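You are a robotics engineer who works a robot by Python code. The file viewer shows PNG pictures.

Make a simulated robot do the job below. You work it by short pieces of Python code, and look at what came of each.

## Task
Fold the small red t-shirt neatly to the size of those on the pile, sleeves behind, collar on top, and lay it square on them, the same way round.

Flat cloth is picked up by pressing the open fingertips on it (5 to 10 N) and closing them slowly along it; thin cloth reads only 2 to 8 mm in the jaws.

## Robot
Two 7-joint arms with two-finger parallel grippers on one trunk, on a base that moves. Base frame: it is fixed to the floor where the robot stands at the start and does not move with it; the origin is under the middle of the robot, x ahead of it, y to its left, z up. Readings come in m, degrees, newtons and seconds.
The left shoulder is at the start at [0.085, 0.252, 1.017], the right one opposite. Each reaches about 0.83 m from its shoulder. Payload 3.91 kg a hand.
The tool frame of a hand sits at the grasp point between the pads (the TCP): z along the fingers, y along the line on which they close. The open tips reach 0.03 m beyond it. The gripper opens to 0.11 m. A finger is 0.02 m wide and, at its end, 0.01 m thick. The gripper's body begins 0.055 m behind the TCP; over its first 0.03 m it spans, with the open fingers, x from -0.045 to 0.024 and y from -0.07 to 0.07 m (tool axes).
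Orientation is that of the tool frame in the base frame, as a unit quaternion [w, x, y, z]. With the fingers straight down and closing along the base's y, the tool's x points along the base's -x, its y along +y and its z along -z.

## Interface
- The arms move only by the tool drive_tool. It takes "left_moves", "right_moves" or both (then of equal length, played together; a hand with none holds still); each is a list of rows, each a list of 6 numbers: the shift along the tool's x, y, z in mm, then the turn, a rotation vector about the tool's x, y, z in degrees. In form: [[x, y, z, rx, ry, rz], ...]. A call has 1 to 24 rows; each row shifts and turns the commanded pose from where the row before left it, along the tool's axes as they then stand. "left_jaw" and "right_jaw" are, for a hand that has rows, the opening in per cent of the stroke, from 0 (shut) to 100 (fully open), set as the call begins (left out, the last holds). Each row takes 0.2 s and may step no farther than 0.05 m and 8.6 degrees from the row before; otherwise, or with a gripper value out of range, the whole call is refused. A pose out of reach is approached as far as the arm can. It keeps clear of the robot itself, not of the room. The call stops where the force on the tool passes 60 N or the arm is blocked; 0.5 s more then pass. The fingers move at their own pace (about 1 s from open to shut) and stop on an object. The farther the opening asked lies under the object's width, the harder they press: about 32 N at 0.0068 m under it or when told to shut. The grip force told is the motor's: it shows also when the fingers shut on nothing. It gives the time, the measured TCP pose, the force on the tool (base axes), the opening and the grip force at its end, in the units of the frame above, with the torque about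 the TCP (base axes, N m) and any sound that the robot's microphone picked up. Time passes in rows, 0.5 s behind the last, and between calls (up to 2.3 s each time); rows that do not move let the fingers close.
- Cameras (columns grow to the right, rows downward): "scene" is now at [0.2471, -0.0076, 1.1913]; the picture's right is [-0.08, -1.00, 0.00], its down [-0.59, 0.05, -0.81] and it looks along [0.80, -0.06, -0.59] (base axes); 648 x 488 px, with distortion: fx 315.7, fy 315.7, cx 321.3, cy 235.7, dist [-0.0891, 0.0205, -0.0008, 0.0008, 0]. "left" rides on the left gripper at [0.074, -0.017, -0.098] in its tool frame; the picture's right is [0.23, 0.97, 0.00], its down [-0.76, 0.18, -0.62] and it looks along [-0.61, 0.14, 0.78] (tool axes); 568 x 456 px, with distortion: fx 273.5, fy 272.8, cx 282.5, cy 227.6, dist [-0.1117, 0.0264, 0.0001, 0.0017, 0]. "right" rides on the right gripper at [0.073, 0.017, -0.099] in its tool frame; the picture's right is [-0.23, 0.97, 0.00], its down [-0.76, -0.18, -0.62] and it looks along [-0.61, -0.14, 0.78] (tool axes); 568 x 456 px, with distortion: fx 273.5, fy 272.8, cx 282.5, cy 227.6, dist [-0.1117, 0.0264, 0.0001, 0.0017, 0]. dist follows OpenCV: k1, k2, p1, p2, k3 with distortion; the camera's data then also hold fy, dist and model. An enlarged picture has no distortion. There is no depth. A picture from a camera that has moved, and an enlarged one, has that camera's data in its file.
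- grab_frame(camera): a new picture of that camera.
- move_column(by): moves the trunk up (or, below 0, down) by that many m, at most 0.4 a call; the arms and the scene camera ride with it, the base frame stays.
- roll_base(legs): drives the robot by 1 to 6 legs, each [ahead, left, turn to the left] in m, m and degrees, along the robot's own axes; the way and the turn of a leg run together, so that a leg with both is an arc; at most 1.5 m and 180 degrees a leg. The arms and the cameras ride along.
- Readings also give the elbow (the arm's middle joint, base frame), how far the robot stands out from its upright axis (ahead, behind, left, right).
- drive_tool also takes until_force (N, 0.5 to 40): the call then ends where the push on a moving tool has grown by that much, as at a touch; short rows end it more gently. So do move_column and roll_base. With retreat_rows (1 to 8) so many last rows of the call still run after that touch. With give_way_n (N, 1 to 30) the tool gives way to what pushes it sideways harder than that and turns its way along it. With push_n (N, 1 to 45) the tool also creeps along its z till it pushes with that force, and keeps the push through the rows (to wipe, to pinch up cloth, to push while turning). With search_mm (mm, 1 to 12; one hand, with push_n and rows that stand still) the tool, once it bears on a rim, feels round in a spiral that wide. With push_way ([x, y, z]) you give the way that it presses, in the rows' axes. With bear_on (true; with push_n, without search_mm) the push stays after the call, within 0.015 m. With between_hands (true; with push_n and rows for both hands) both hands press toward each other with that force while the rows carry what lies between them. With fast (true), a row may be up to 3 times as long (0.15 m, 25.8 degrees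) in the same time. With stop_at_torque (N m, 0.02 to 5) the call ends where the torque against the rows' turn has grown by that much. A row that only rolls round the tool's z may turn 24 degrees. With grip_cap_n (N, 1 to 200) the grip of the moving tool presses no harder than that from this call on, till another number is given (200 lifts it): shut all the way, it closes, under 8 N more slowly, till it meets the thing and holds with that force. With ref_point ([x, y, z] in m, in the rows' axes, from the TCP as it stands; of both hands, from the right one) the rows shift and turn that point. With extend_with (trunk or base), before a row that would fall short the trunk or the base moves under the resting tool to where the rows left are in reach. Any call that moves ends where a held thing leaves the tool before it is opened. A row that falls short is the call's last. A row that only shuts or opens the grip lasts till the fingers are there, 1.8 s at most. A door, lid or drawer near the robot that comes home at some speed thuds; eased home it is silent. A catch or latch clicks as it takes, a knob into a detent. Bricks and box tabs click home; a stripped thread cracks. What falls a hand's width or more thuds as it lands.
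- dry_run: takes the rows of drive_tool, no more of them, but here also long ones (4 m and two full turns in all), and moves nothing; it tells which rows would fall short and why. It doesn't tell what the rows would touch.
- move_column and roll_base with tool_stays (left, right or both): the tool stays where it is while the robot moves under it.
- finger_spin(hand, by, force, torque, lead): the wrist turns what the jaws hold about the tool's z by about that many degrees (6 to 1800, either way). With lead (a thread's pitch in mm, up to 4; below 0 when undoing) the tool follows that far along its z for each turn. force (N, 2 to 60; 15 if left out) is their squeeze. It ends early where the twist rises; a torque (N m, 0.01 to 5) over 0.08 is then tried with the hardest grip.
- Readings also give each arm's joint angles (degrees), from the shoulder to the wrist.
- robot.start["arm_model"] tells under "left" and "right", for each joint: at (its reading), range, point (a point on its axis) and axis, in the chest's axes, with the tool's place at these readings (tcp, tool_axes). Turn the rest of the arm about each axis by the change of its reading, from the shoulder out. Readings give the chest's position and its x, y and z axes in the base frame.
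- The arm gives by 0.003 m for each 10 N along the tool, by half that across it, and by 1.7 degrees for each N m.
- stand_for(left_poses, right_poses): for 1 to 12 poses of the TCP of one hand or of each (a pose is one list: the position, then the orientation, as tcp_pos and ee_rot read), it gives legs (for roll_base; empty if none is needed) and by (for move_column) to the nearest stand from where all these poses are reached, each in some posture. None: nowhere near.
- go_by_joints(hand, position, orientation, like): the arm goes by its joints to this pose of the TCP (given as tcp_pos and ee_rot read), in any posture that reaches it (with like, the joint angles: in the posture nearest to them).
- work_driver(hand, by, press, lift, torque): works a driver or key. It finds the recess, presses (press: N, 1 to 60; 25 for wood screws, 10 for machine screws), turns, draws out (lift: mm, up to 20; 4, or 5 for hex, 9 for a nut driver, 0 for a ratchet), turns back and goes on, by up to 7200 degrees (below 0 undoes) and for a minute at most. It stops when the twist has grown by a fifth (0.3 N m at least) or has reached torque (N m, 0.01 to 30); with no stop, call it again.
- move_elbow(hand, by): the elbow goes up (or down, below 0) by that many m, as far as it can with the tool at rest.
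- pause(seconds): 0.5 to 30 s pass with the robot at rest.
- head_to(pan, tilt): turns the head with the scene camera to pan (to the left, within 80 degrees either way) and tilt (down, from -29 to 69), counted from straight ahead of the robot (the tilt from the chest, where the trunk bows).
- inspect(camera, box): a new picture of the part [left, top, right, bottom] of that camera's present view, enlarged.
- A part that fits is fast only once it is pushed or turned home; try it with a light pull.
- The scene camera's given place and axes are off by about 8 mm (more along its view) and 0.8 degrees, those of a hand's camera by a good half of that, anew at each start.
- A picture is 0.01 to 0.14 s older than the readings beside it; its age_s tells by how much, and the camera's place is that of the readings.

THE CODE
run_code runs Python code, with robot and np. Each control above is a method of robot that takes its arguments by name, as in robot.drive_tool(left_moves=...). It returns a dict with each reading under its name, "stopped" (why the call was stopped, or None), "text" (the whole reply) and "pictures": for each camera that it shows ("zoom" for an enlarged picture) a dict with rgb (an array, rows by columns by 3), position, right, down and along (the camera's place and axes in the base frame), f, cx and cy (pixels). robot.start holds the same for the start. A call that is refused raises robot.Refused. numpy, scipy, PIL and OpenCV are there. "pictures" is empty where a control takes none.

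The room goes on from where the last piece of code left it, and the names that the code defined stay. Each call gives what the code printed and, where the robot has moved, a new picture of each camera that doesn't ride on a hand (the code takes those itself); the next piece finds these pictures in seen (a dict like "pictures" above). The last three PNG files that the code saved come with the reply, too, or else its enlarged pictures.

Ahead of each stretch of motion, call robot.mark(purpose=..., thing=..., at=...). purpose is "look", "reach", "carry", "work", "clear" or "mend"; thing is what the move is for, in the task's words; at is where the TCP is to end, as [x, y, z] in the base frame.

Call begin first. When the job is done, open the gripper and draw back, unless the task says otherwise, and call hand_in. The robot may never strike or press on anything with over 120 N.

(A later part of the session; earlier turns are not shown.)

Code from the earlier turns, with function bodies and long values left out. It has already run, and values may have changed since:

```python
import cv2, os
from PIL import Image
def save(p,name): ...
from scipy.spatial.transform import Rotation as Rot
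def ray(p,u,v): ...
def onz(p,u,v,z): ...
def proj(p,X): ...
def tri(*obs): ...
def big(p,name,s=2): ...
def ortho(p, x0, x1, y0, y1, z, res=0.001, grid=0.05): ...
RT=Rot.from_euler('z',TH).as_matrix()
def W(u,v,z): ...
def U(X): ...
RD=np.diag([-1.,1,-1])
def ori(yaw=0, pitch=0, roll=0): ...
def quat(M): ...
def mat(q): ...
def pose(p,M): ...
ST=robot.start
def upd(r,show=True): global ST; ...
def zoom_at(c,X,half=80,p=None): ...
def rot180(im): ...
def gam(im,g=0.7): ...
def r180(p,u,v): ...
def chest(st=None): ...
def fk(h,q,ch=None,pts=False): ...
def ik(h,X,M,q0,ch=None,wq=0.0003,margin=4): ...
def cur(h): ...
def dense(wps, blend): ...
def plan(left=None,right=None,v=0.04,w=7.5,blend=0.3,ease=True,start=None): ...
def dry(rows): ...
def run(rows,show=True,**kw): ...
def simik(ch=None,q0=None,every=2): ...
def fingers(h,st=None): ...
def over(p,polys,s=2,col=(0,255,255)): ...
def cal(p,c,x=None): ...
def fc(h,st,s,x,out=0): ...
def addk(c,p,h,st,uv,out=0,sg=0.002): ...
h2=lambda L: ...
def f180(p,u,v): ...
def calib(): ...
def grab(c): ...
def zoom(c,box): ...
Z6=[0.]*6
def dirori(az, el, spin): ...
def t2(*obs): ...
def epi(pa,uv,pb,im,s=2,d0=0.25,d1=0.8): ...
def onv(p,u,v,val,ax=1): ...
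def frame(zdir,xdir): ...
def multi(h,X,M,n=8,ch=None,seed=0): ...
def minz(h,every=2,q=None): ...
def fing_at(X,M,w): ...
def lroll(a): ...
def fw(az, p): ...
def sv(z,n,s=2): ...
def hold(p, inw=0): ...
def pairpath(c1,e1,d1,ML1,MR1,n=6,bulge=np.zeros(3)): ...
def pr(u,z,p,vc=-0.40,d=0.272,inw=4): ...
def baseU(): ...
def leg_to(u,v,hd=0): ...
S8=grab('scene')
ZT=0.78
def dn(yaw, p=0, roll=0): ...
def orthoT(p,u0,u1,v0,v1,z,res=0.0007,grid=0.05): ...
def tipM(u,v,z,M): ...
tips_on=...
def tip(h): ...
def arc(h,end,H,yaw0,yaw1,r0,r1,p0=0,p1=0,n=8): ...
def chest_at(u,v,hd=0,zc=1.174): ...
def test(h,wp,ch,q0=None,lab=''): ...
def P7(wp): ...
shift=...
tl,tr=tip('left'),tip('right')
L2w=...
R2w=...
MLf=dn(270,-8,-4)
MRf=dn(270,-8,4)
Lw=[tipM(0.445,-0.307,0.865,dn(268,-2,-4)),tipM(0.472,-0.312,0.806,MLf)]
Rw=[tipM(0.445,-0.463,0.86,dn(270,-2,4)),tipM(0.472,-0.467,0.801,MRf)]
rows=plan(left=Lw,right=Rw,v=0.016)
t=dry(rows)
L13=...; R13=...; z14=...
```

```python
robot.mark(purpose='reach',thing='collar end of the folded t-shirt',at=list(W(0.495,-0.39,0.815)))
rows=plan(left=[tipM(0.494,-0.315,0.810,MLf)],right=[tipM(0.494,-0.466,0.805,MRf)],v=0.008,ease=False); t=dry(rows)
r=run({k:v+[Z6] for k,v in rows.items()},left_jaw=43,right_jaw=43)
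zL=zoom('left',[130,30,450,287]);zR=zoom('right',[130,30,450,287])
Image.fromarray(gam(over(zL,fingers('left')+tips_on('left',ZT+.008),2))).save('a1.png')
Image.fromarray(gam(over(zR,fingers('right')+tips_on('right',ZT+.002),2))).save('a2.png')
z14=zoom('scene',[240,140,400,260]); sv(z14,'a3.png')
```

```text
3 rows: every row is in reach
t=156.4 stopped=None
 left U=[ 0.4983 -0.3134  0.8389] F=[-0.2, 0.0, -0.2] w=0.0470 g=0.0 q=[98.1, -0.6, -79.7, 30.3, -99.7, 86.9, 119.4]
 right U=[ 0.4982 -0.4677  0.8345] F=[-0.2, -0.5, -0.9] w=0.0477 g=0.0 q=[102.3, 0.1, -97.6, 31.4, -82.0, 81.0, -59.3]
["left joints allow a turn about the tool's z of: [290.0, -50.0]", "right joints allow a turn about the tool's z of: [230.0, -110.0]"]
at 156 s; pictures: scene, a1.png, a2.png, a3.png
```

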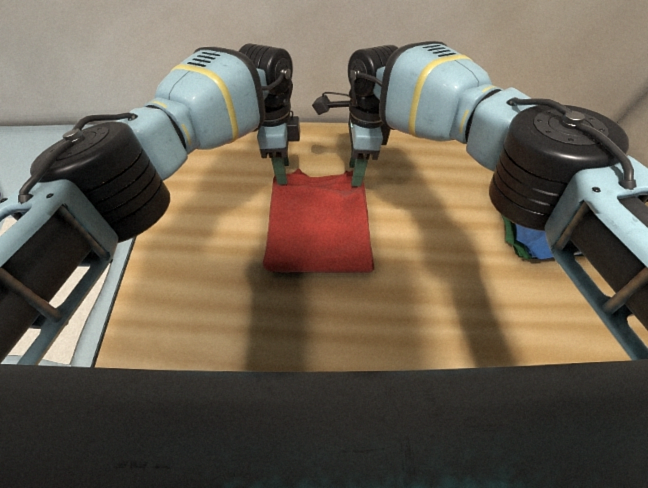

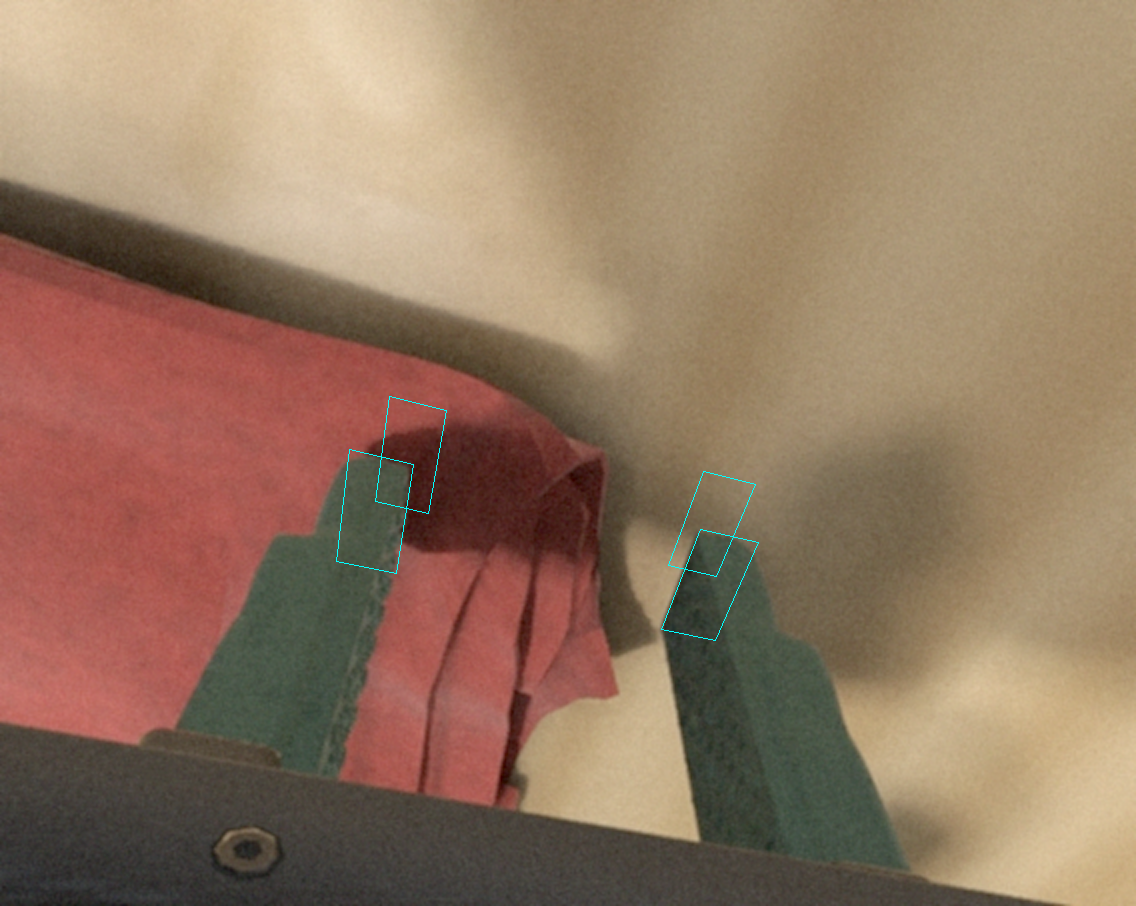

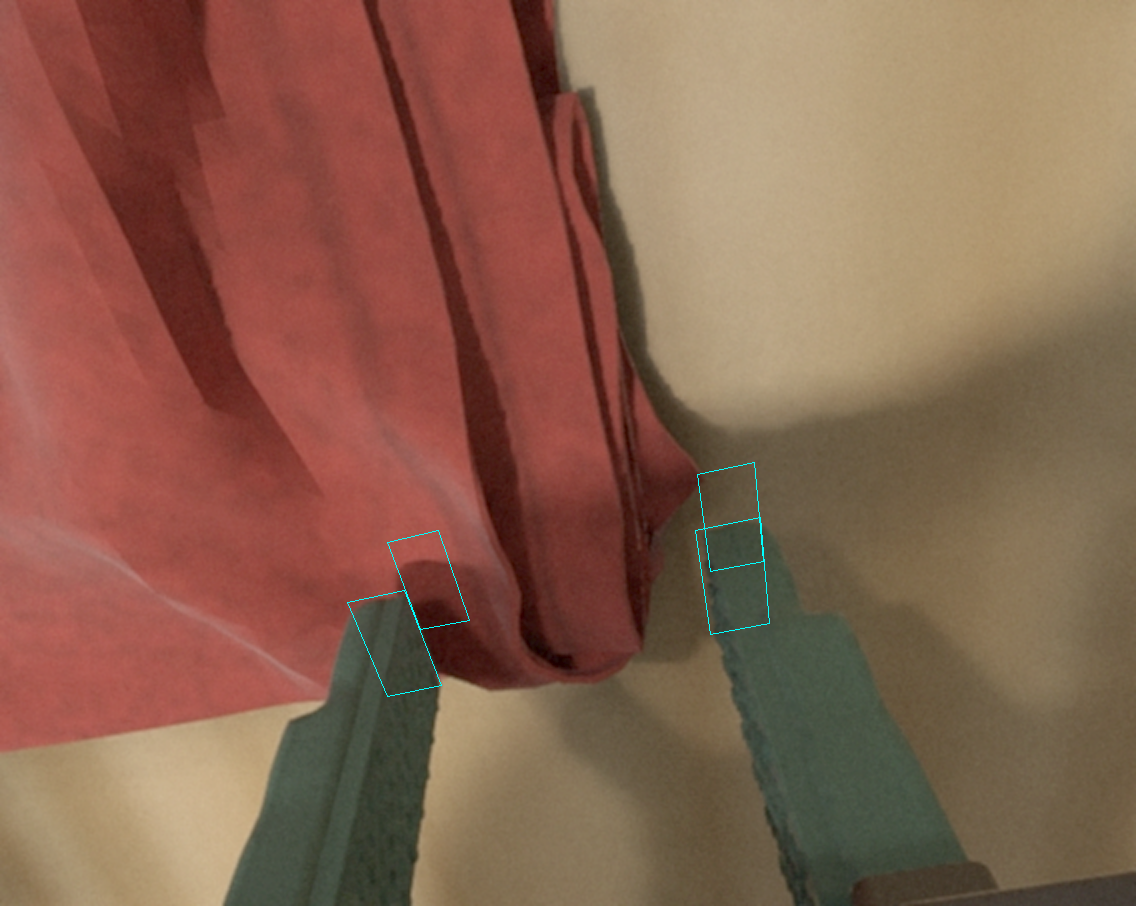

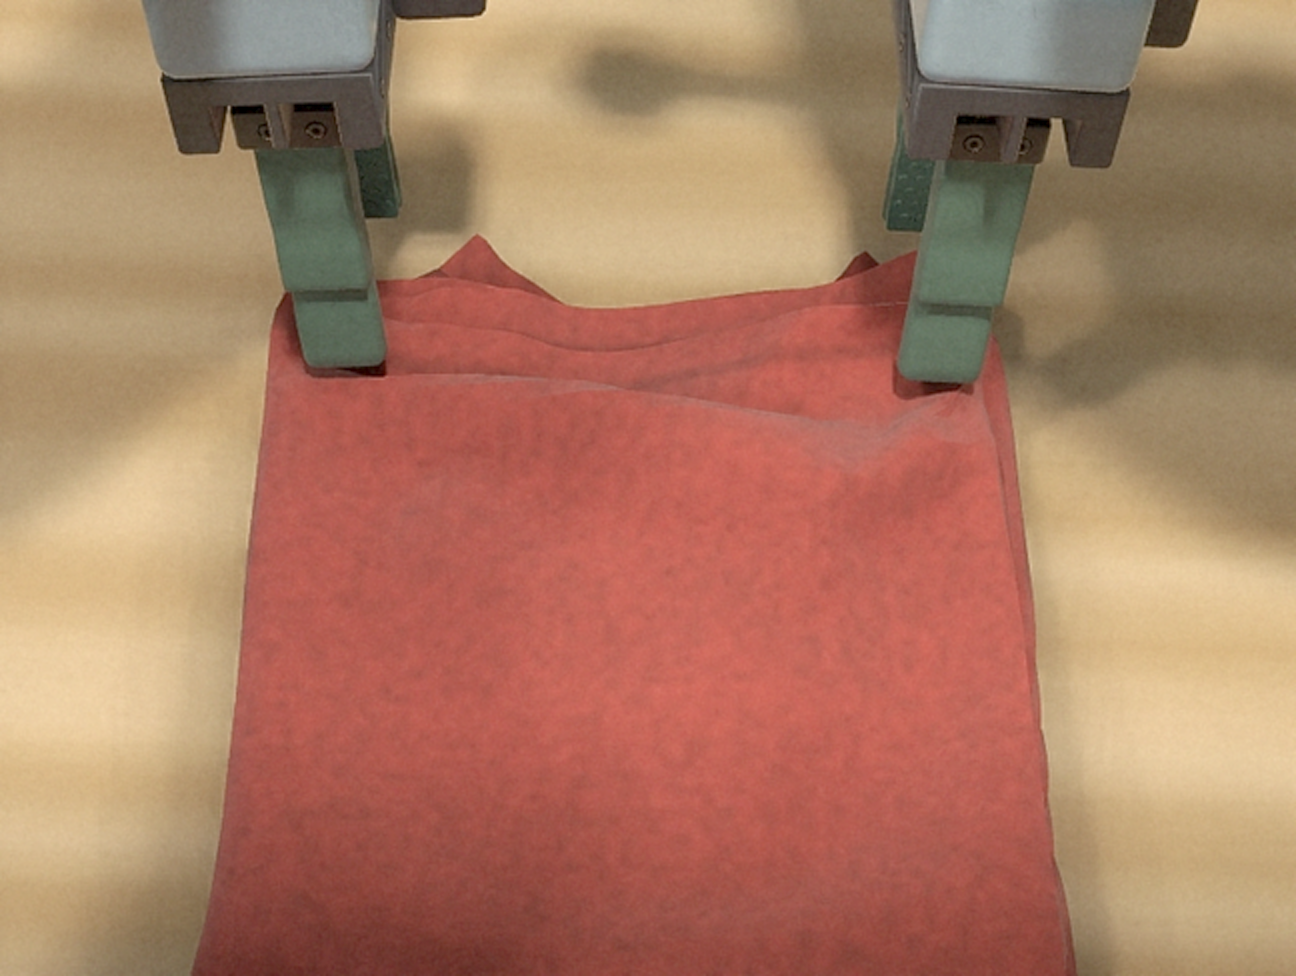

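```python
rows=plan(left=[tipM(0.489,-0.316,0.792,MLf)],right=[tipM(0.490,-0.466,0.787,MRf)],v=0.010); t=dry(rows)
if 'every row' in t:
    r=run(rows,show=False)
    r=upd(robot.drive_tool(left_moves=[Z6]*5,right_moves=[Z6]*5,push_n=6))
    r=upd(robot.drive_tool(left_moves=shift('left',(-0.018,0,0),4)+[Z6]*2,right_moves=shift('right',(-0.018,0,0),4)+[Z6]*2,push_n=6,left_jaw=0,right_jaw=0,grip_cap_n=30))
    zL=zoom('left',[130,30,450,287]);zR=zoom('right',[130,30,450,287])
    Image.fromarray(gam(cv2.resize(np.hstack([zL['rgb'],zR['rgb']]),None,fx=1.5,fy=1.5))).save('a1.png')
    z14=zoom('scene',[210,130,430,296]); sv(z14,'a3.png'); print(tip('left'),tip('right'))
    print([U(onz(z14,u,v,0.79)) for u,v in ((170,412),(470,414))])
```

```text
3 rows: every row is in reach
t=158.6 stopped=None
 left U=[ 0.4923 -0.3139  0.8167] F=[-1.3, 0.9, 8.5] w=0.0464 g=0.1 q=[95.9, -0.5, -80.1, 30.3, -100.1, 84.6, 119.2]
 right U=[ 0.4933 -0.4683  0.8127] F=[0.4, -1.7, 5.6] w=0.0474 g=0.1 q=[100.2, -0.4, -97.9, 30.3, -82.7, 79.0, -60.3]
t=160.0 stopped=None
 left U=[ 0.4749 -0.3143  0.8194] F=[1.7, 0.5, 6.3] w=0.0067 g=11.8 q=[94.7, 5.8, -80.5, 44.5, -100.7, 85.3, 127.0]
 right U=[ 0.476  -0.4677  0.8145] F=[1.7, -0.2, 5.5] w=0.0077 g=25.1 q=[101.1, 5.5, -98.7, 43.8, -83.7, 77.7, -52.5]
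[ 0.4708 -0.3164  0.7897] [ 0.4719 -0.4657  0.7848]
[array([ 0.2838, -0.2888,  0.79  ]), array([ 0.2819, -0.4771,  0.79  ])]
at 160 s; pictures: scene, a1.png, a3.png
```

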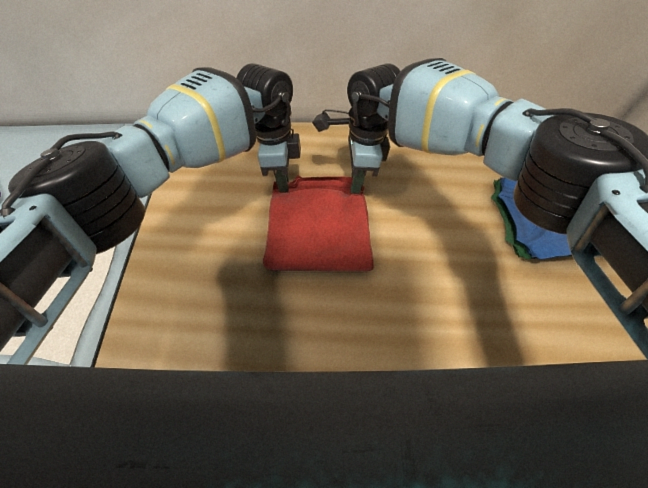

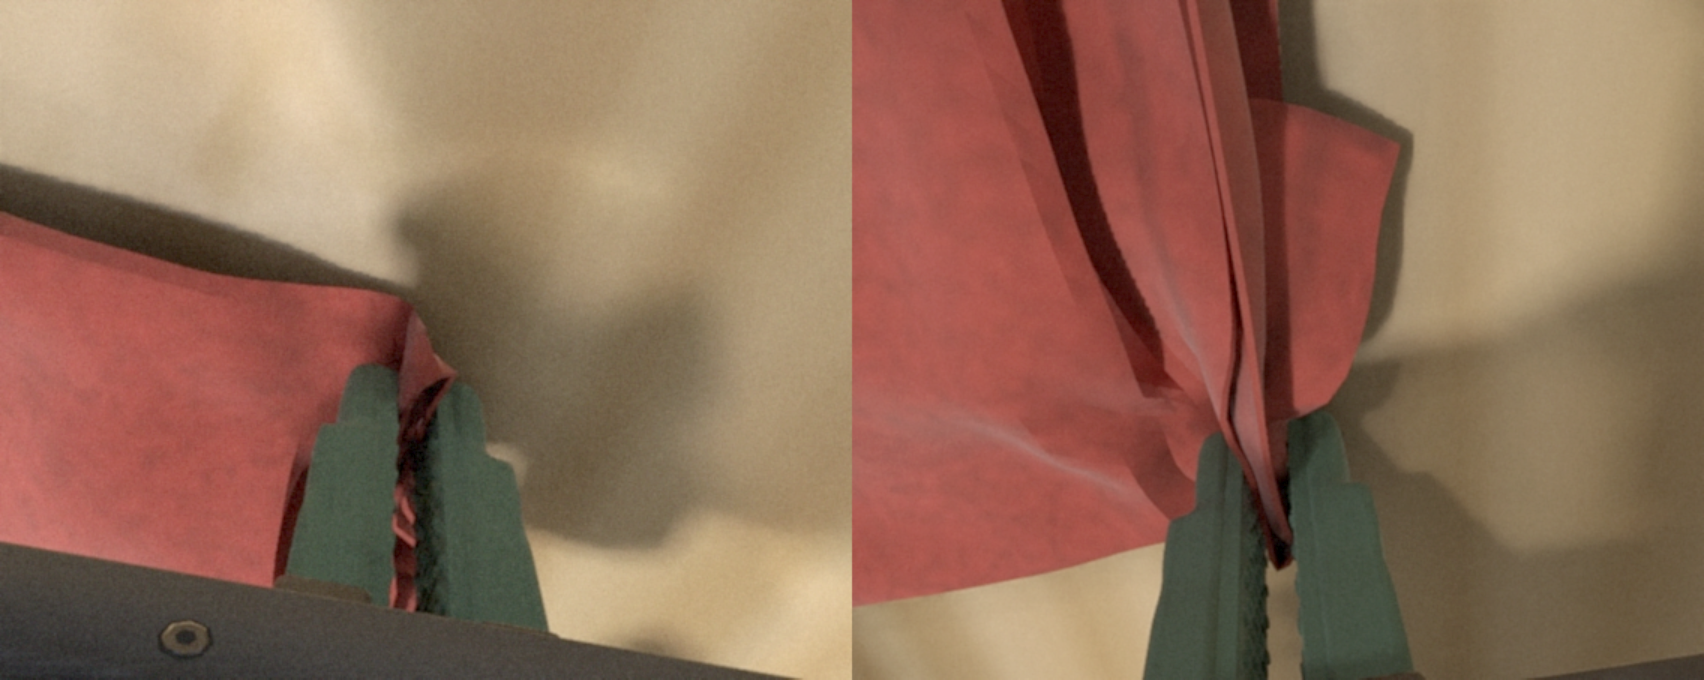

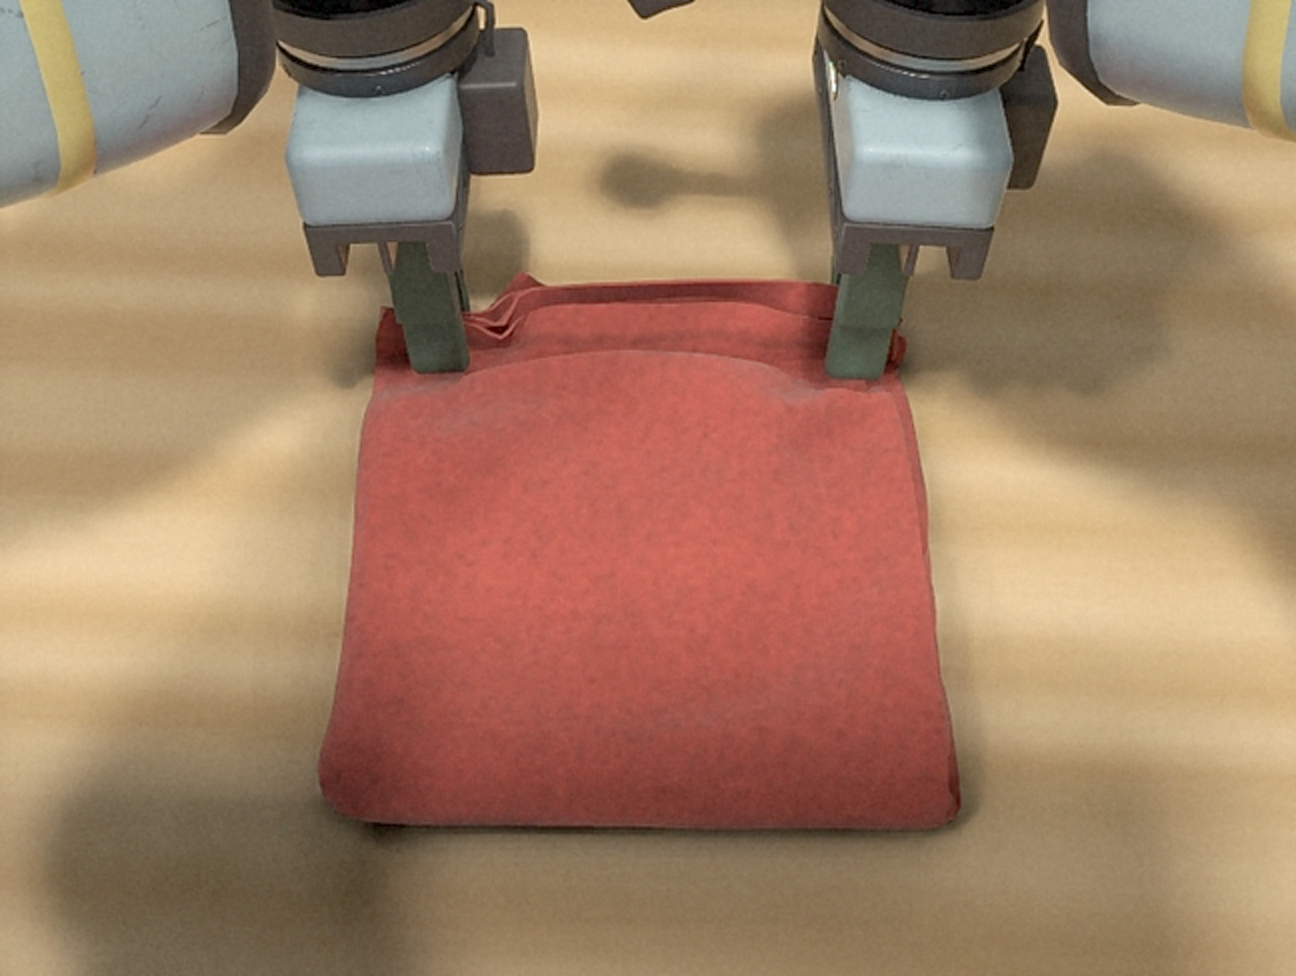

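```python
robot.mark(purpose='carry',thing='folded small red t-shirt',at=list(W(0.40,-0.39,1.07)))
Lw=[tipM(0.468,-0.316,0.83,dn(270,-8,-4)),tipM(0.44,-0.316,0.905,dn(270,-4,-4))]; Rw=[tipM(0.469,-0.466,0.825,dn(270,-8,4)),tipM(0.441,-0.466,0.90,dn(270,-4,4))]
rows=plan(left=Lw,right=Rw,v=0.018); t=dry(rows)
if 'every row' in t:
    r=run(rows)
    L13=grab('left');R13=grab('right')
    Image.fromarray(gam(cv2.resize(np.hstack([L13['rgb'],R13['rgb']]),None,fx=1.5,fy=1.5))).save('a2.png')
    z14=zoom('scene',[210,110,450,291]); sv(z14,'a3.png')
```

```text
8 rows: every row is in reach
t=162.2 stopped=None
 left U=[ 0.4424 -0.3136  0.9321] F=[0.4, -0.6, -0.5] w=0.0064 g=10.2 q=[101.6, 16.7, -77.3, 72.0, -98.3, 94.4, 143.5]
 right U=[ 0.4431 -0.469   0.9263] F=[-0.2, -0.3, -1.5] w=0.0070 g=23.9 q=[112.0, 17.4, -96.0, 71.9, -83.4, 82.3, -36.2]
["left joints allow a turn about the tool's z of: [310.0, -30.0]", "right joints allow a turn about the tool's z of: [210.0, -130.0]"]
at 162 s; pictures: scene, a2.png, a3.png
```

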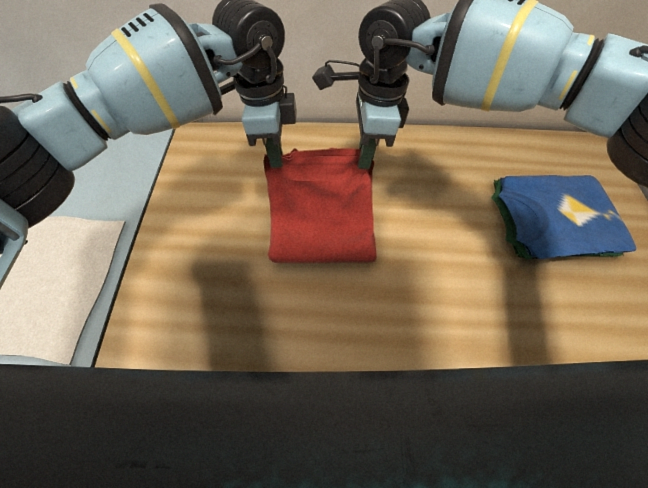

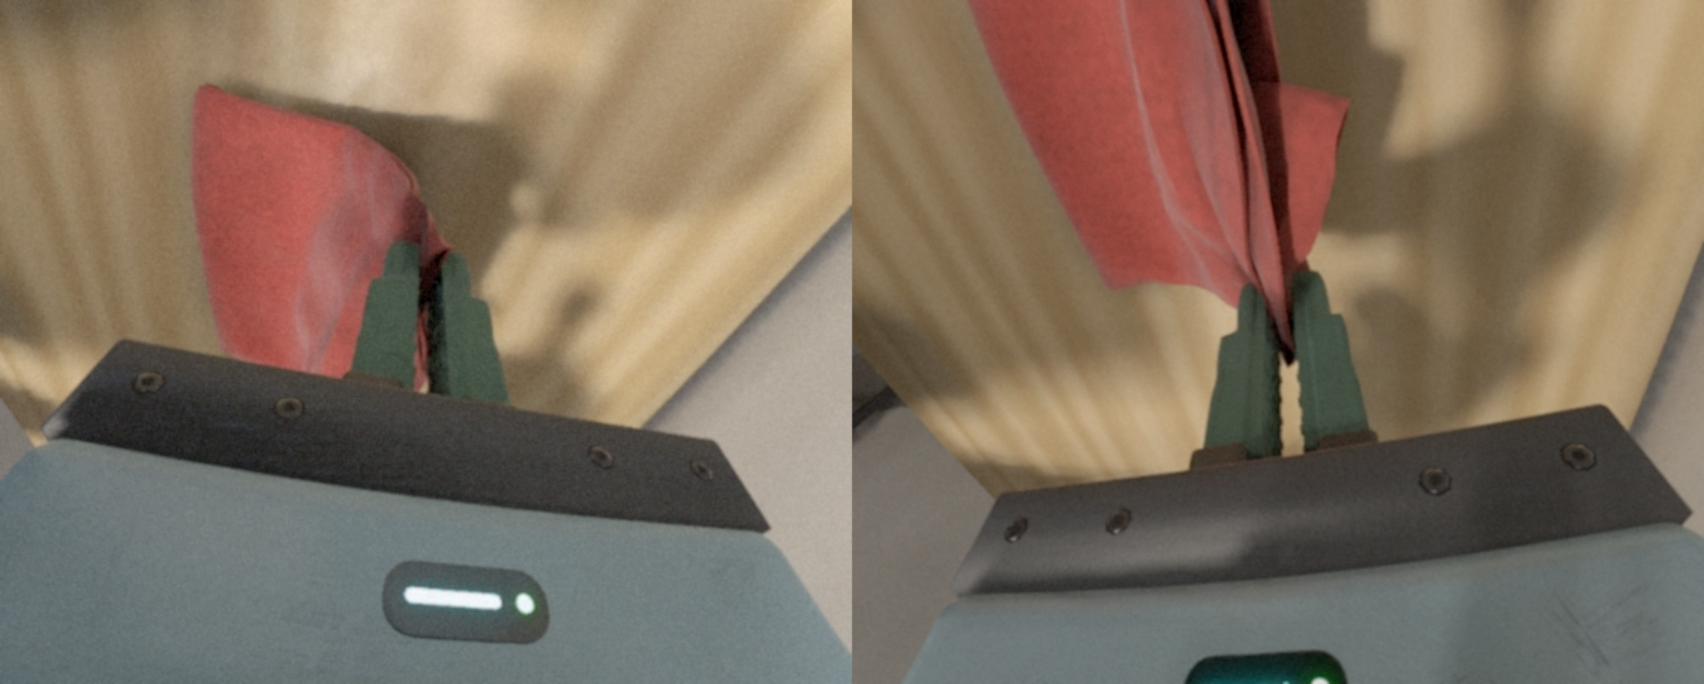

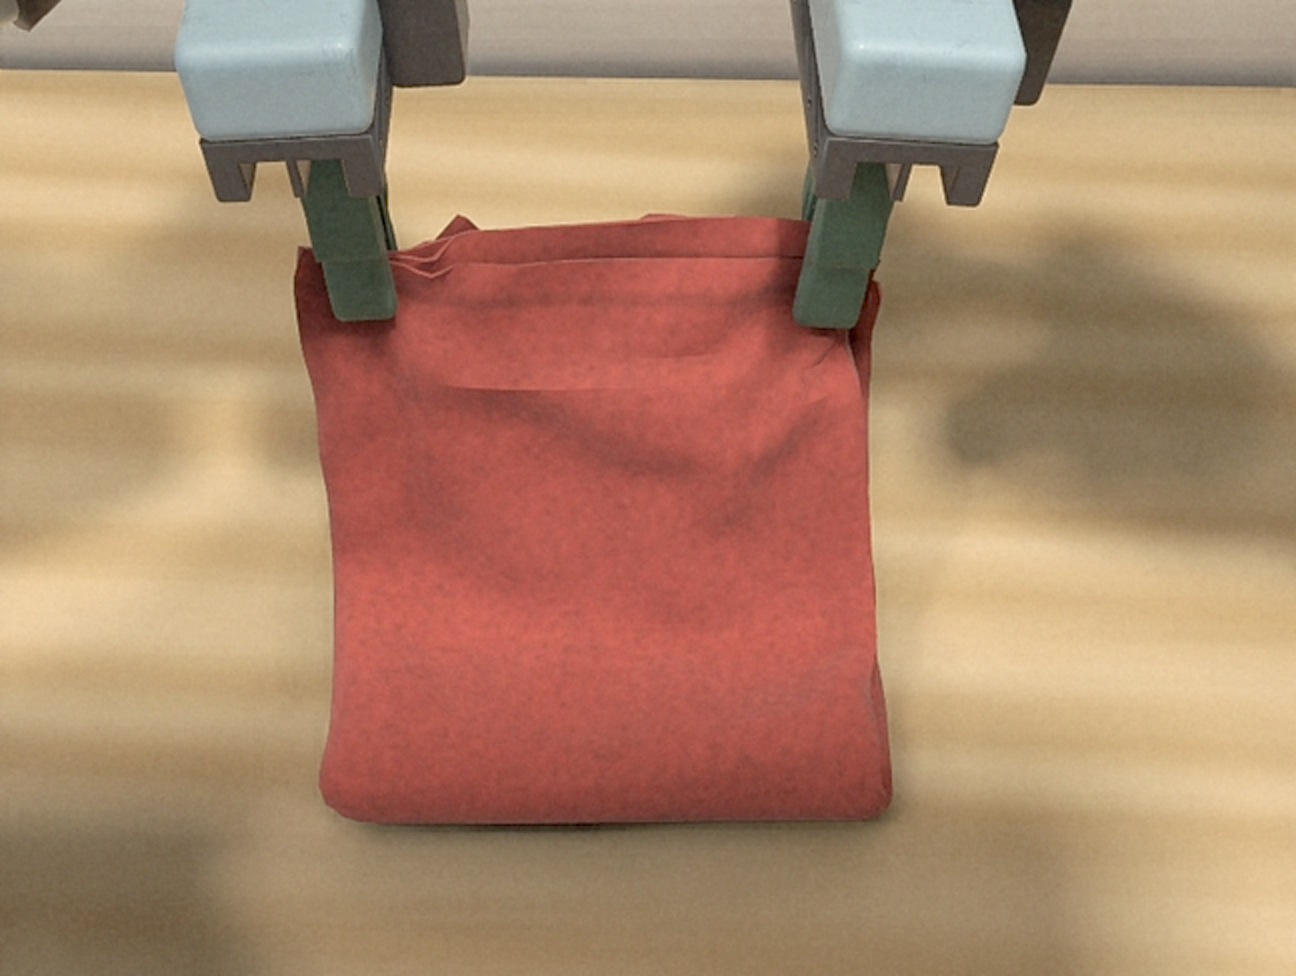

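```python
def packposes(uc,vc,z,yaw,lean,d=0.150,dz=0.0045):
    # yaw 0: as picked up; -90: left hand far. lean>0: fingers point toward the collar side's face (away at yaw 0)
    Rz=Rot.from_euler('z',yaw,degrees=True).as_matrix(); out=[]
    for s in (1,-1):
        M=RT@Rz@Rot.from_euler('y',-lean,degrees=True).as_matrix()@Rot.from_euler('x',-4*s,degrees=True).as_matrix()@Rot.from_euler('z',270,degrees=True).as_matrix()@RD
        P=np.array([uc,vc,z+(dz if s==1 else 0)])+Rz@np.array([0,s*d/2,0]); out.append(tipM(*P,M))
    return out
def Bmat(u,v,hd): return W(u,v,0),Rot.from_euler('z',hd+13.4,degrees=True).as_matrix()
def emu(wp,b):
    p0,R0=Bmat(*baseU());p1,R1=Bmat(*b); Q=R0@R1.T
    return (p0+Q@(wp[0]-p1),Q@wp[1])
def unemu(X,b):
    p0,R0=Bmat(*baseU());p1,R1=Bmat(*b); return p1+R1@R0.T@(X-p0)
for b in ((-0.08,-0.58,-30),(-0.08,-0.60,-38),(-0.08,-0.62,-25),(-0.07,-0.56,-42)):
    print('=====',b)
    seq=[packposes(0.401,-0.99,1.04,-88,20),packposes(0.401,-0.985,0.995,-88,25),packposes(0.399,-0.90,0.93,-88,32),packposes(0.397,-0.808,0.83,-88,40)]
    pre=packposes(0.40,-0.40,1.04,-10,5)
    rows=plan(left=[pre[0]]+[emu(s[0],b) for s in seq],right=[pre[1]]+[emu(s[1],b) for s in seq],v=0.04,blend=0.1); dry(rows)
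    for h in ('left','right'):
        q=ST[h+'_joint angles'];E=[];worst=0
        for p,m in plan.poses[h]:
            q,e,a=ik(h,p,m,q); E.append(U(unemu(fk(h,q,None,True)[2][3],b))); worst=max(worst,e)
        E=np.array(E); print(h,np.round(q),'worst %.3f'%worst,'elbow min v %.3f min z %.3f'%(E[:,1].min(),E[:,2].min()))
```

```text
===== (-0.08, -0.58, -30)
19 rows: left hand would fall short: row 11 (row 11: the arm is stretched; short by 0.017 m and 4.0 degrees; another posture of the arm reaches the last pose; with extend_with the robot looks for a place from which the rows are in reach)
left [  81.   35.  -69.   88. -103.   51.   74.] worst 0.007 elbow min v -0.654 min z 1.018
right [ 111.  -10. -117.   86. -111.   99.   67.] worst 0.000 elbow min v -1.085 min z 1.134
===== (-0.08, -0.6, -38)
18 rows: every row is in reach
left [  77.   51.  -68.  100. -104.   47.   80.] worst 0.000 elbow min v -0.625 min z 1.034
right [ 101.  -19. -108.   75. -123.  106.   57.] worst 0.000 elbow min v -1.116 min z 1.089
===== (-0.08, -0.62, -25)
20 rows: left hand would fall short: row 12 (row 12: the arm is stretched; short by 0.009 m and 3.0 degrees; another posture of the arm reaches the last pose; with extend_with the robot looks for a place from which the rows are in reach)
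left [ 87.  35. -79.  88. -96.  47.  71.] worst 0.002 elbow min v -0.665 min z 1.040
right [ 111.  -11. -117.   86. -107.  101.   72.] worst 0.000 elbow min v -1.119 min z 1.135
===== (-0.07, -0.56, -42)
18 rows: every row is in reach
left [  77.   51.  -69.  101. -108.   46.   86.] worst 0.000 elbow min v -0.618 min z 1.036
right [ 108.  -19. -115.   78. -117.   98.   57.] worst 0.000 elbow min v -1.079 min z 1.121
at 162 s; pictures: scene
```

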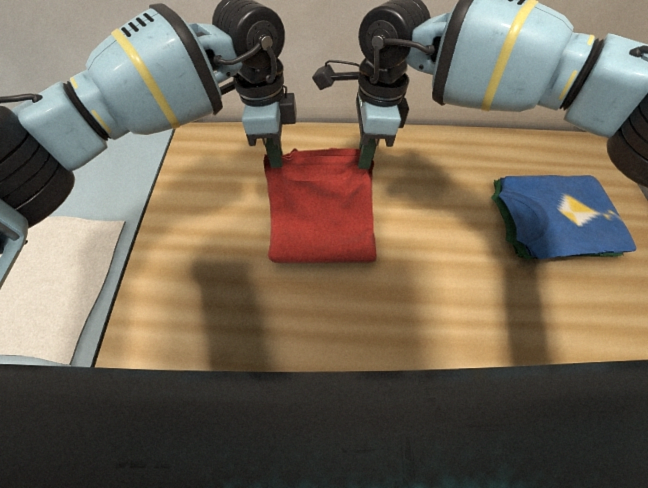

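```python
print('wall foot',[U(onz(S8,u,v,0.0)) for u,v in ((503,365),(490,300),(468,222))],'top of skirting?',[U(onz(S8,u,v,0.08)) for u,v in ((513,365),(497,295),(476,222))])
print('leg',U(onz(S8,478,305,0.0)),U(onz(S8,237,304,0.0)))
seq=[packposes(0.401,-0.99,1.04,-88,25),packposes(0.401,-0.985,0.995,-88,28),packposes(0.399,-0.90,0.93,-88,34),packposes(0.397,-0.808,0.83,-88,40)]
r=robot.stand_for(left_poses=[P7(s[0]) for s in seq],right_poses=[P7(s[1]) for s in seq]); print(r['text'],baseU())
for b in ((-0.085,-0.57,-38),(-0.08,-0.58,-34)):
    ch=chest_at(*b); ql=[105,10,-85,60,-92,75,90]; qr=[118,15,-96,85,-90,95,20]
    for s in [packposes(0.33,-0.72,1.04,-38,10)]+seq: ql=test('left',s[0],ch,ql,str(b)); qr=test('right',s[1],ch,qr)
```

```text
wall foot [array([-0.2366, -1.1355,  0.    ]), array([ 0.0368, -1.1515,  0.    ]), array([ 0.4443, -1.1489, -0.    ])] top of skirting? [array([-0.2476, -1.1306,  0.08  ]), array([ 0.0317, -1.1424,  0.08  ]), array([ 0.3933, -1.143 ,  0.08  ])]
leg [ 0.0158 -1.0911  0.    ] [ 0.036  -0.0431  0.    ]
legs: None
by: None [-0.1278 -0.394   0.    ]
(-0.085, -0.57, -38) left [121.  55. -79. 127. -85.  94. 162.] err 0.000 0.0 elbow [ 0.4382 -0.3348  1.197 ]
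 right [124.   7. -85. 101. -89.  91.   5.] err 0.000 0.0 elbow [ 0.0559 -1.0107  1.229 ]
(-0.085, -0.57, -38) left [117.   5. -78.  41. -87.  77.  75.] err 0.000 0.0 elbow [ 0.374  -0.6119  1.1912]
 right [ 127.   13.  -95.   83. -101.   98.   27.] err 0.000 0.0 elbow [ 0.0302 -1.0362  1.2369]
(-0.085, -0.57, -38) left [112.  10. -79.  50. -89.  70.  78.] err 0.000 0.0 elbow [ 0.393  -0.587   1.1597]
 right [ 123.   12.  -99.   85. -106.   96.   32.] err 0.000 0.0 elbow [ 0.038  -1.0338  1.2164]
(-0.085, -0.57, -38) left [102.  31. -79.  81. -95.  59.  86.] err 0.000 0.0 elbow [ 0.4356 -0.4696  1.108 ]
 right [ 118.   -0. -104.   87. -111.   98.   46.] err 0.000 0.0 elbow [ 0.0828 -0.9834  1.1825]
(-0.085, -0.57, -38) left [ 88.  47. -81.  94. -99.  41.  81.] err 0.000 0.0 elbow [ 0.4276 -0.3656  1.0606]
 right [ 106.  -17. -113.   76. -118.   99.   56.] err 0.000 0.0 elbow [ 0.1202 -0.8917  1.1132]
(-0.08, -0.58, -34) left [121.  51. -80. 125. -85.  93. 161.] err 0.000 0.0 elbow [ 0.4311 -0.3323  1.1999]
 right [124.  10. -85. 106. -89.  92.  10.] err 0.000 0.0 elbow [ 0.0782 -1.0266  1.2301]
(-0.08, -0.58, -34) left [118.  -1. -78.  35. -86.  77.  71.] err 0.000 0.0 elbow [ 0.359  -0.6179  1.1939]
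 right [ 127.   19.  -95.   90. -101.  100.   32.] err 0.000 0.0 elbow [ 0.0437 -1.0608  1.2376]
(-0.08, -0.58, -34) left [112.   4. -79.  46. -88.  71.  75.] err 0.000 0.0 elbow [ 0.3812 -0.5909  1.1615]
 right [ 124.   17.  -99.   92. -105.   98.   36.] err 0.000 0.0 elbow [ 0.0526 -1.0576  1.2173]
(-0.08, -0.58, -34) left [102.  26. -80.  78. -95.  59.  84.] err 0.000 0.0 elbow [ 0.4275 -0.4711  1.1073]
 right [ 118.    4. -104.   93. -111.  101.   51.] err 0.000 0.0 elbow [ 0.1026 -1.0031  1.1826]
(-0.08, -0.58, -34) left [ 88.  43. -81.  92. -99.  43.  79.] err 0.000 0.0 elbow [ 0.4193 -0.3663  1.0553]
 right [ 106.  -13. -112.   80. -117.  102.   61.] err 0.000 0.0 elbow [ 0.1418 -0.9081  1.1125]
at 162 s; pictures: scene
```

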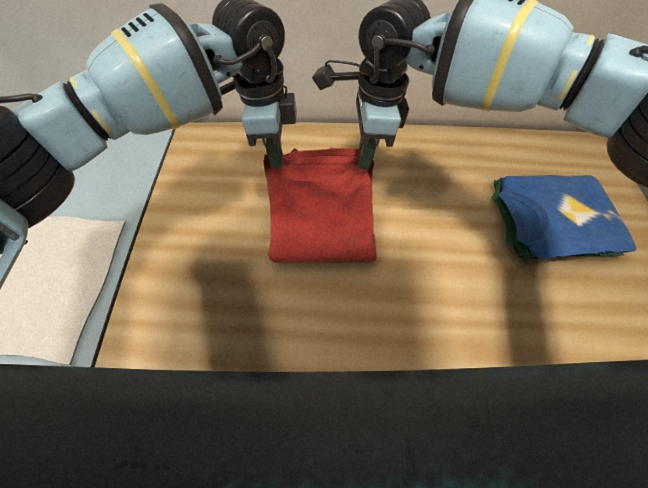

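```python
B=(-0.085,-0.555,-40)
for vv,ln in ((-0.99,35),(-1.03,40),(-1.06,45),(-0.95,25)):
    s=packposes(0.401,vv,1.0,-88,ln); r=robot.stand_for(left_poses=[P7(s[0])],right_poses=[P7(s[1])]); print(vv,r['text'].replace('\n',' '))
s0=packposes(0.385,-0.91,1.055,-80,20)
mid=packposes(0.42,-0.395,1.0,-8,4)
Lw=[mid[0],emu(s0[0],B)];Rw=[mid[1],emu(s0[1],B)]
rows=plan(left=Lw,right=Rw,v=0.018,w=4.5); t=dry(rows); simik()
print([round(float(np.linalg.norm((a[0]+.03*a[1][:,2])-(b[0]+.03*b[1][:,2]))),3) for a,b in zip(plan.poses['left'],plan.poses['right'])])
print(U(Lw[-1][0]),U(Rw[-1][0]))
```

```text
-0.99 legs: [[0.075, -0.3, 0.0], [0.0, 0.0, -30.0]] by: 0.0
-1.03 legs: [[0.075, -0.375, 0.0], [0.0, 0.0, -30.0]] by: 0.0
-1.06 legs: [[0.075, -0.375, 0.0], [0.0, 0.0, -30.0]] by: 0.0
-0.95 legs: [[0.075, -0.3, 0.0], [0.0, 0.0, -30.0]] by: 0.0
15 rows: every row is in reach
left q [112.  21. -69.  73. -97.  89.  99.] worst [0.    0.001] elbow [ 0.2485 -0.0446  1.1686]
right q [132.  11. -97.  89. -92.  93.  26.] worst [0.    0.001] elbow [ 0.2484 -0.678   1.2661]
[0.151, 0.151, 0.151, 0.15, 0.15, 0.15, 0.149, 0.148, 0.146, 0.145, 0.144, 0.144, 0.145, 0.147, 0.149, 0.15]
[ 0.5022 -0.2982  1.0876] [ 0.403  -0.4163  1.0831]
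at 162 s; pictures: scene
```

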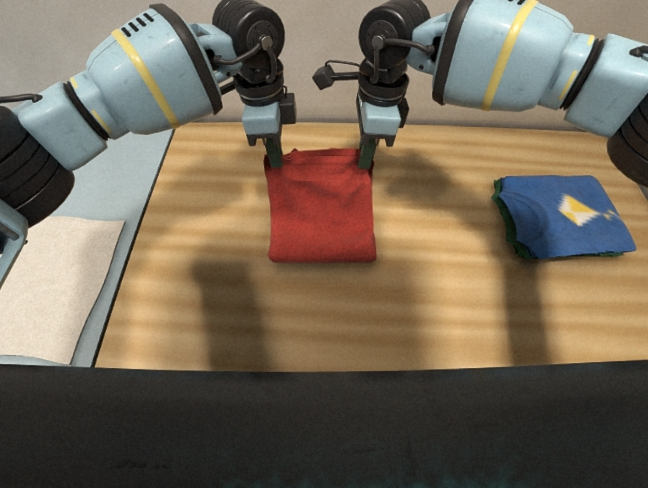

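```python
cE=(U(Lw[-1][0]+.03*Lw[-1][1][:,2])+U(Rw[-1][0]+.03*Rw[-1][1][:,2]))/2; print(cE)
m1=packposes(0.42,-0.39,1.0,-6,4); m2=packposes((0.42+cE[0])/2,(cE[1]-0.39)/2,1.04,-23,12)
Lw=[m1[0],m2[0],emu(s0[0],B)];Rw=[m1[1],m2[1],emu(s0[1],B)]
rows=plan(left=Lw,right=Rw,v=0.018,w=4.5); t=dry(rows)
if 'every row' in t:
    robot.mark(purpose='carry',thing='folded small red t-shirt',at=list(W(0.385,-0.91,1.085)))
    r=run(rows)
    Sx=grab('scene'); sv(Sx,'a1.png',1.5)
    if not r['stopped']:
        r=upd(robot.roll_base(legs=[leg_to(*B)])); print(baseU(),tip('left'),tip('right'),U(ST['right_elbow']))
        S15=grab('scene');L15=grab('left');R15=grab('right'); sv(S15,'a2.png')
        Image.fromarray(gam(cv2.resize(np.hstack([L15['rgb'],R15['rgb']]),None,fx=1.5,fy=1.5))).save('a3.png')
```

```text
[ 0.4604 -0.3638  1.0572]
15 rows: every row is in reach
t=165.9 stopped=None
 left U=[ 0.5017 -0.2977  1.0878] F=[-0.4, -0.8, -0.6] w=0.0064 g=10.0 q=[112.2, 21.7, -68.6, 73.2, -97.3, 88.7, 99.1]
 right U=[ 0.4025 -0.4159  1.0832] F=[0.6, 1.0, 0.4] w=0.0067 g=23.1 q=[132.4, 10.8, -97.1, 89.3, -91.5, 92.6, 26.2]
["left joints allow a turn about the tool's z of: [270.0, -70.0]", "right joints allow a turn about the tool's z of: [140.0, -190.0]"]
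t=168.8 stopped=None
 left U=[ 0.4609 -0.8831  1.0868] F=[-0.5, -0.2, -0.3] w=0.0064 g=9.6 q=[112.1, 21.7, -68.6, 73.2, -97.3, 88.6, 99.2]
 right U=[ 0.3086 -0.9108  1.0832] F=[0.9, 0.3, 0.3] w=0.0067 g=22.3 q=[132.3, 11.0, -97.0, 89.3, -91.5, 92.4, 26.5]
[ -0.0811  -0.5537 -39.5   ] [ 0.4607 -0.8937  1.0587] [ 0.3125 -0.9205  1.0551] [ 0.0208 -1.0122  1.2681]
at 170 s; pictures: scene, a1.png, a2.png, a3.png
```

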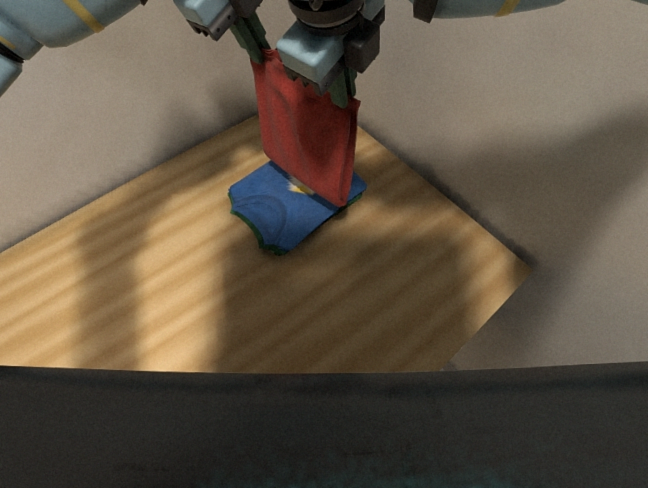

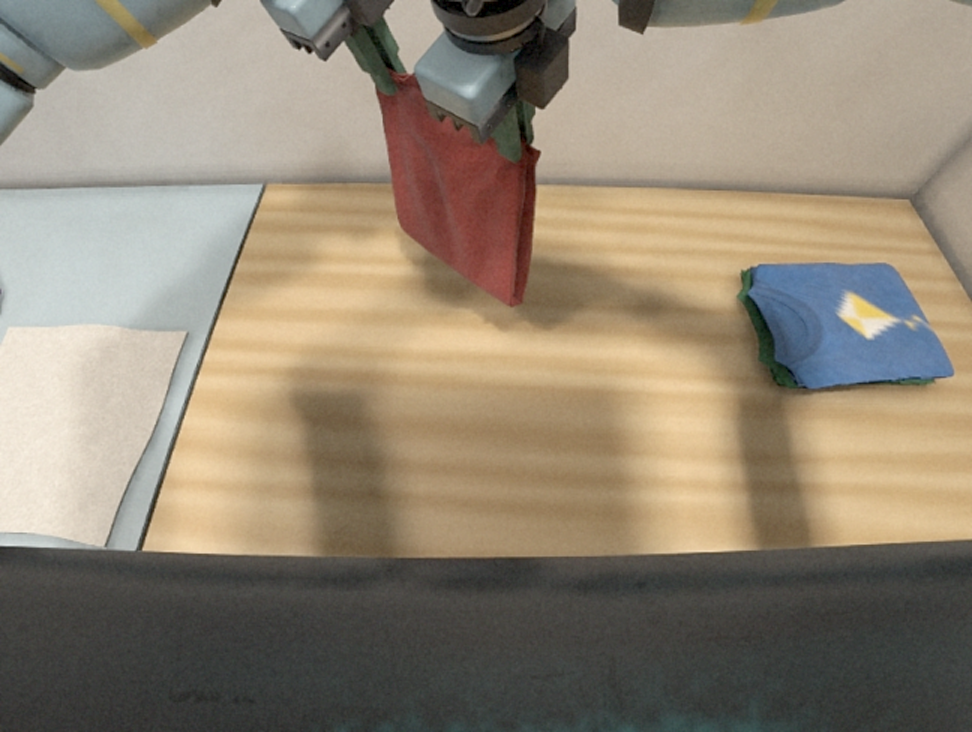

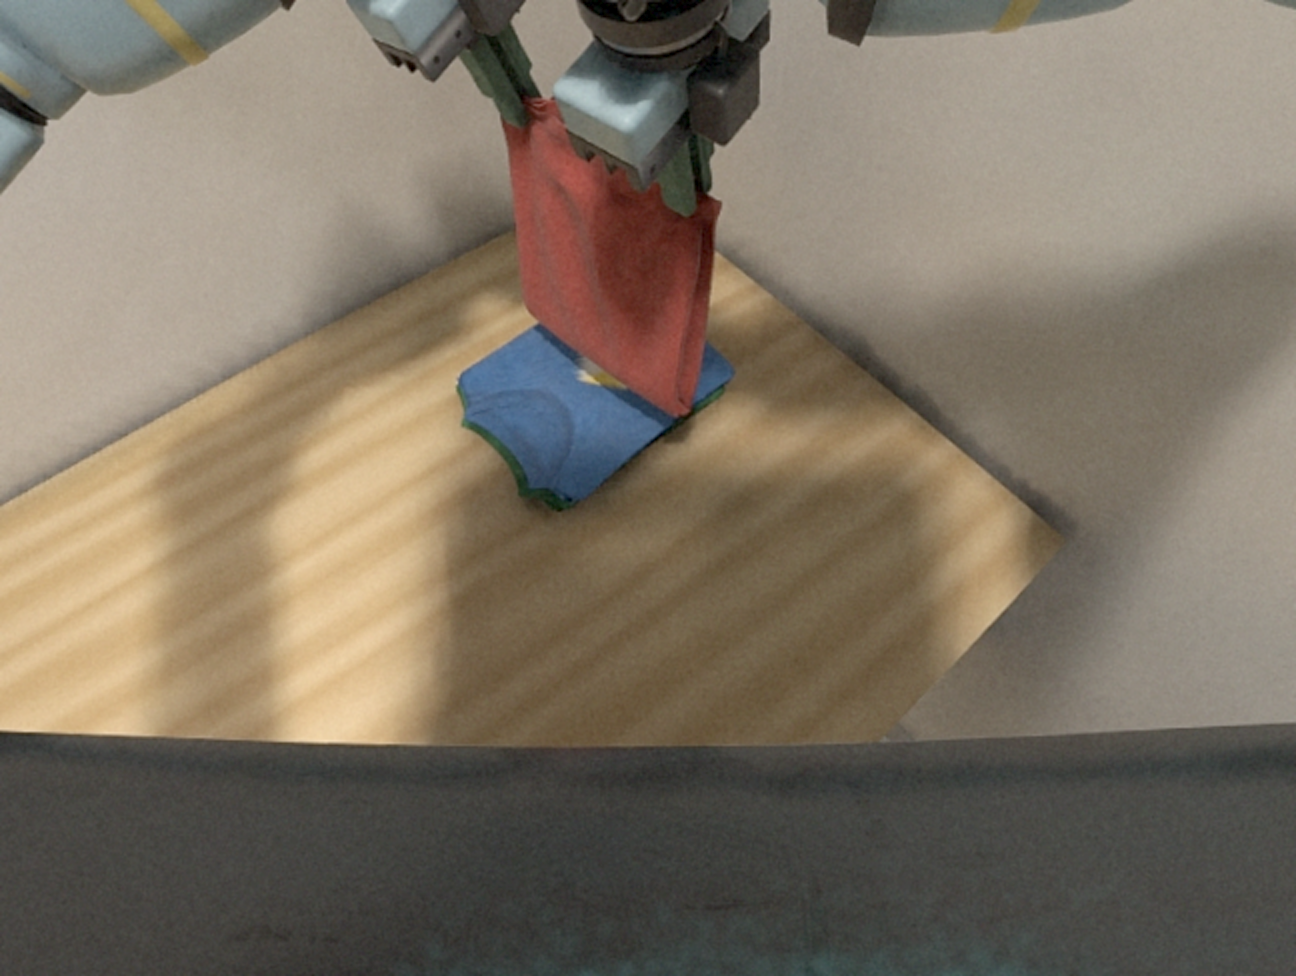

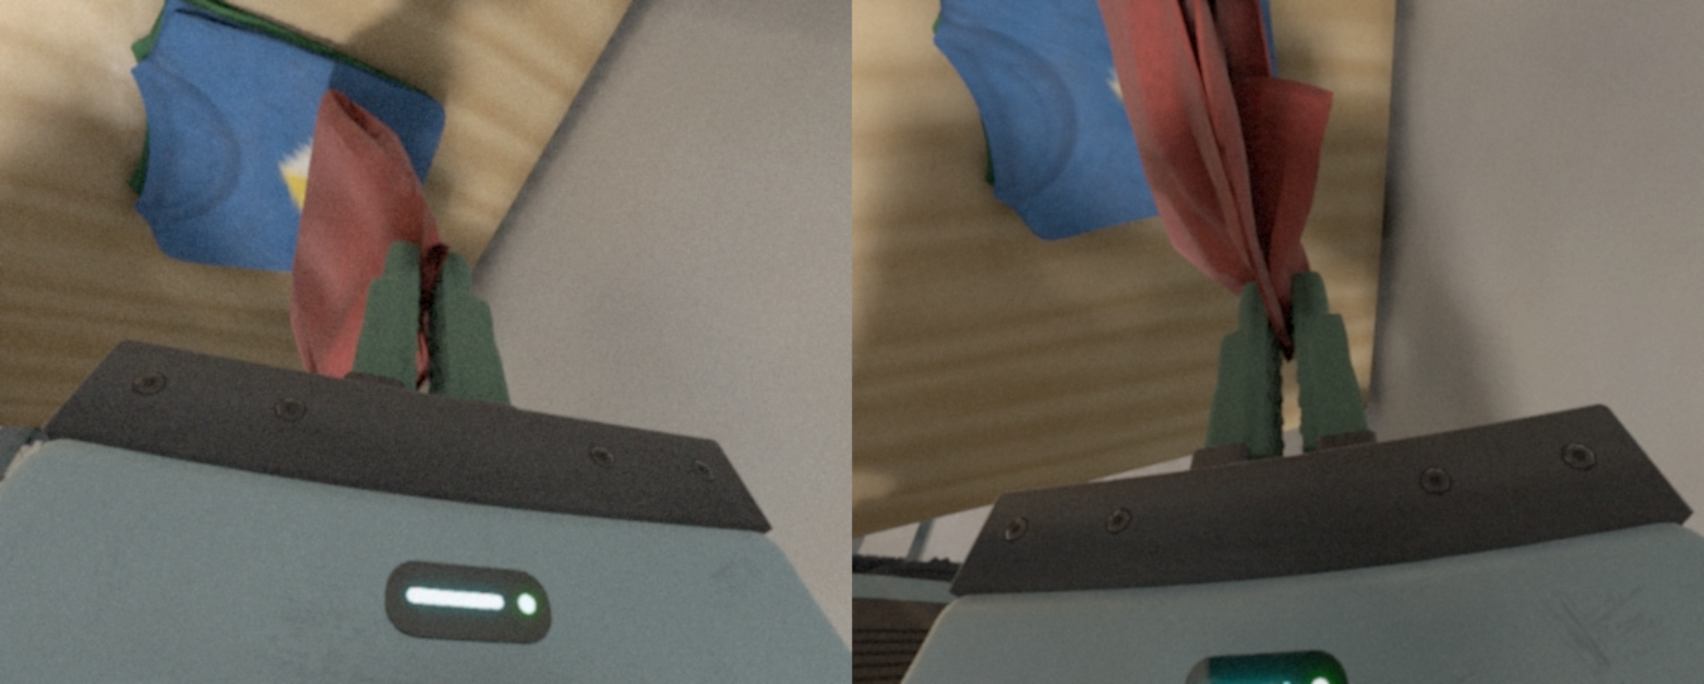

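```python
z15=zoom('scene',[215,130,385,258]); sv(z15,'a1.png')
ims=[orthoT(p,0.26,0.54,-1.04,-0.72,0.809,0.0006,0.02) for p in (z15,L15,R15)]
Image.fromarray(np.hstack(ims)).save('a2.png')
```

```text
at 170 s; pictures: a1.png, a2.png
```

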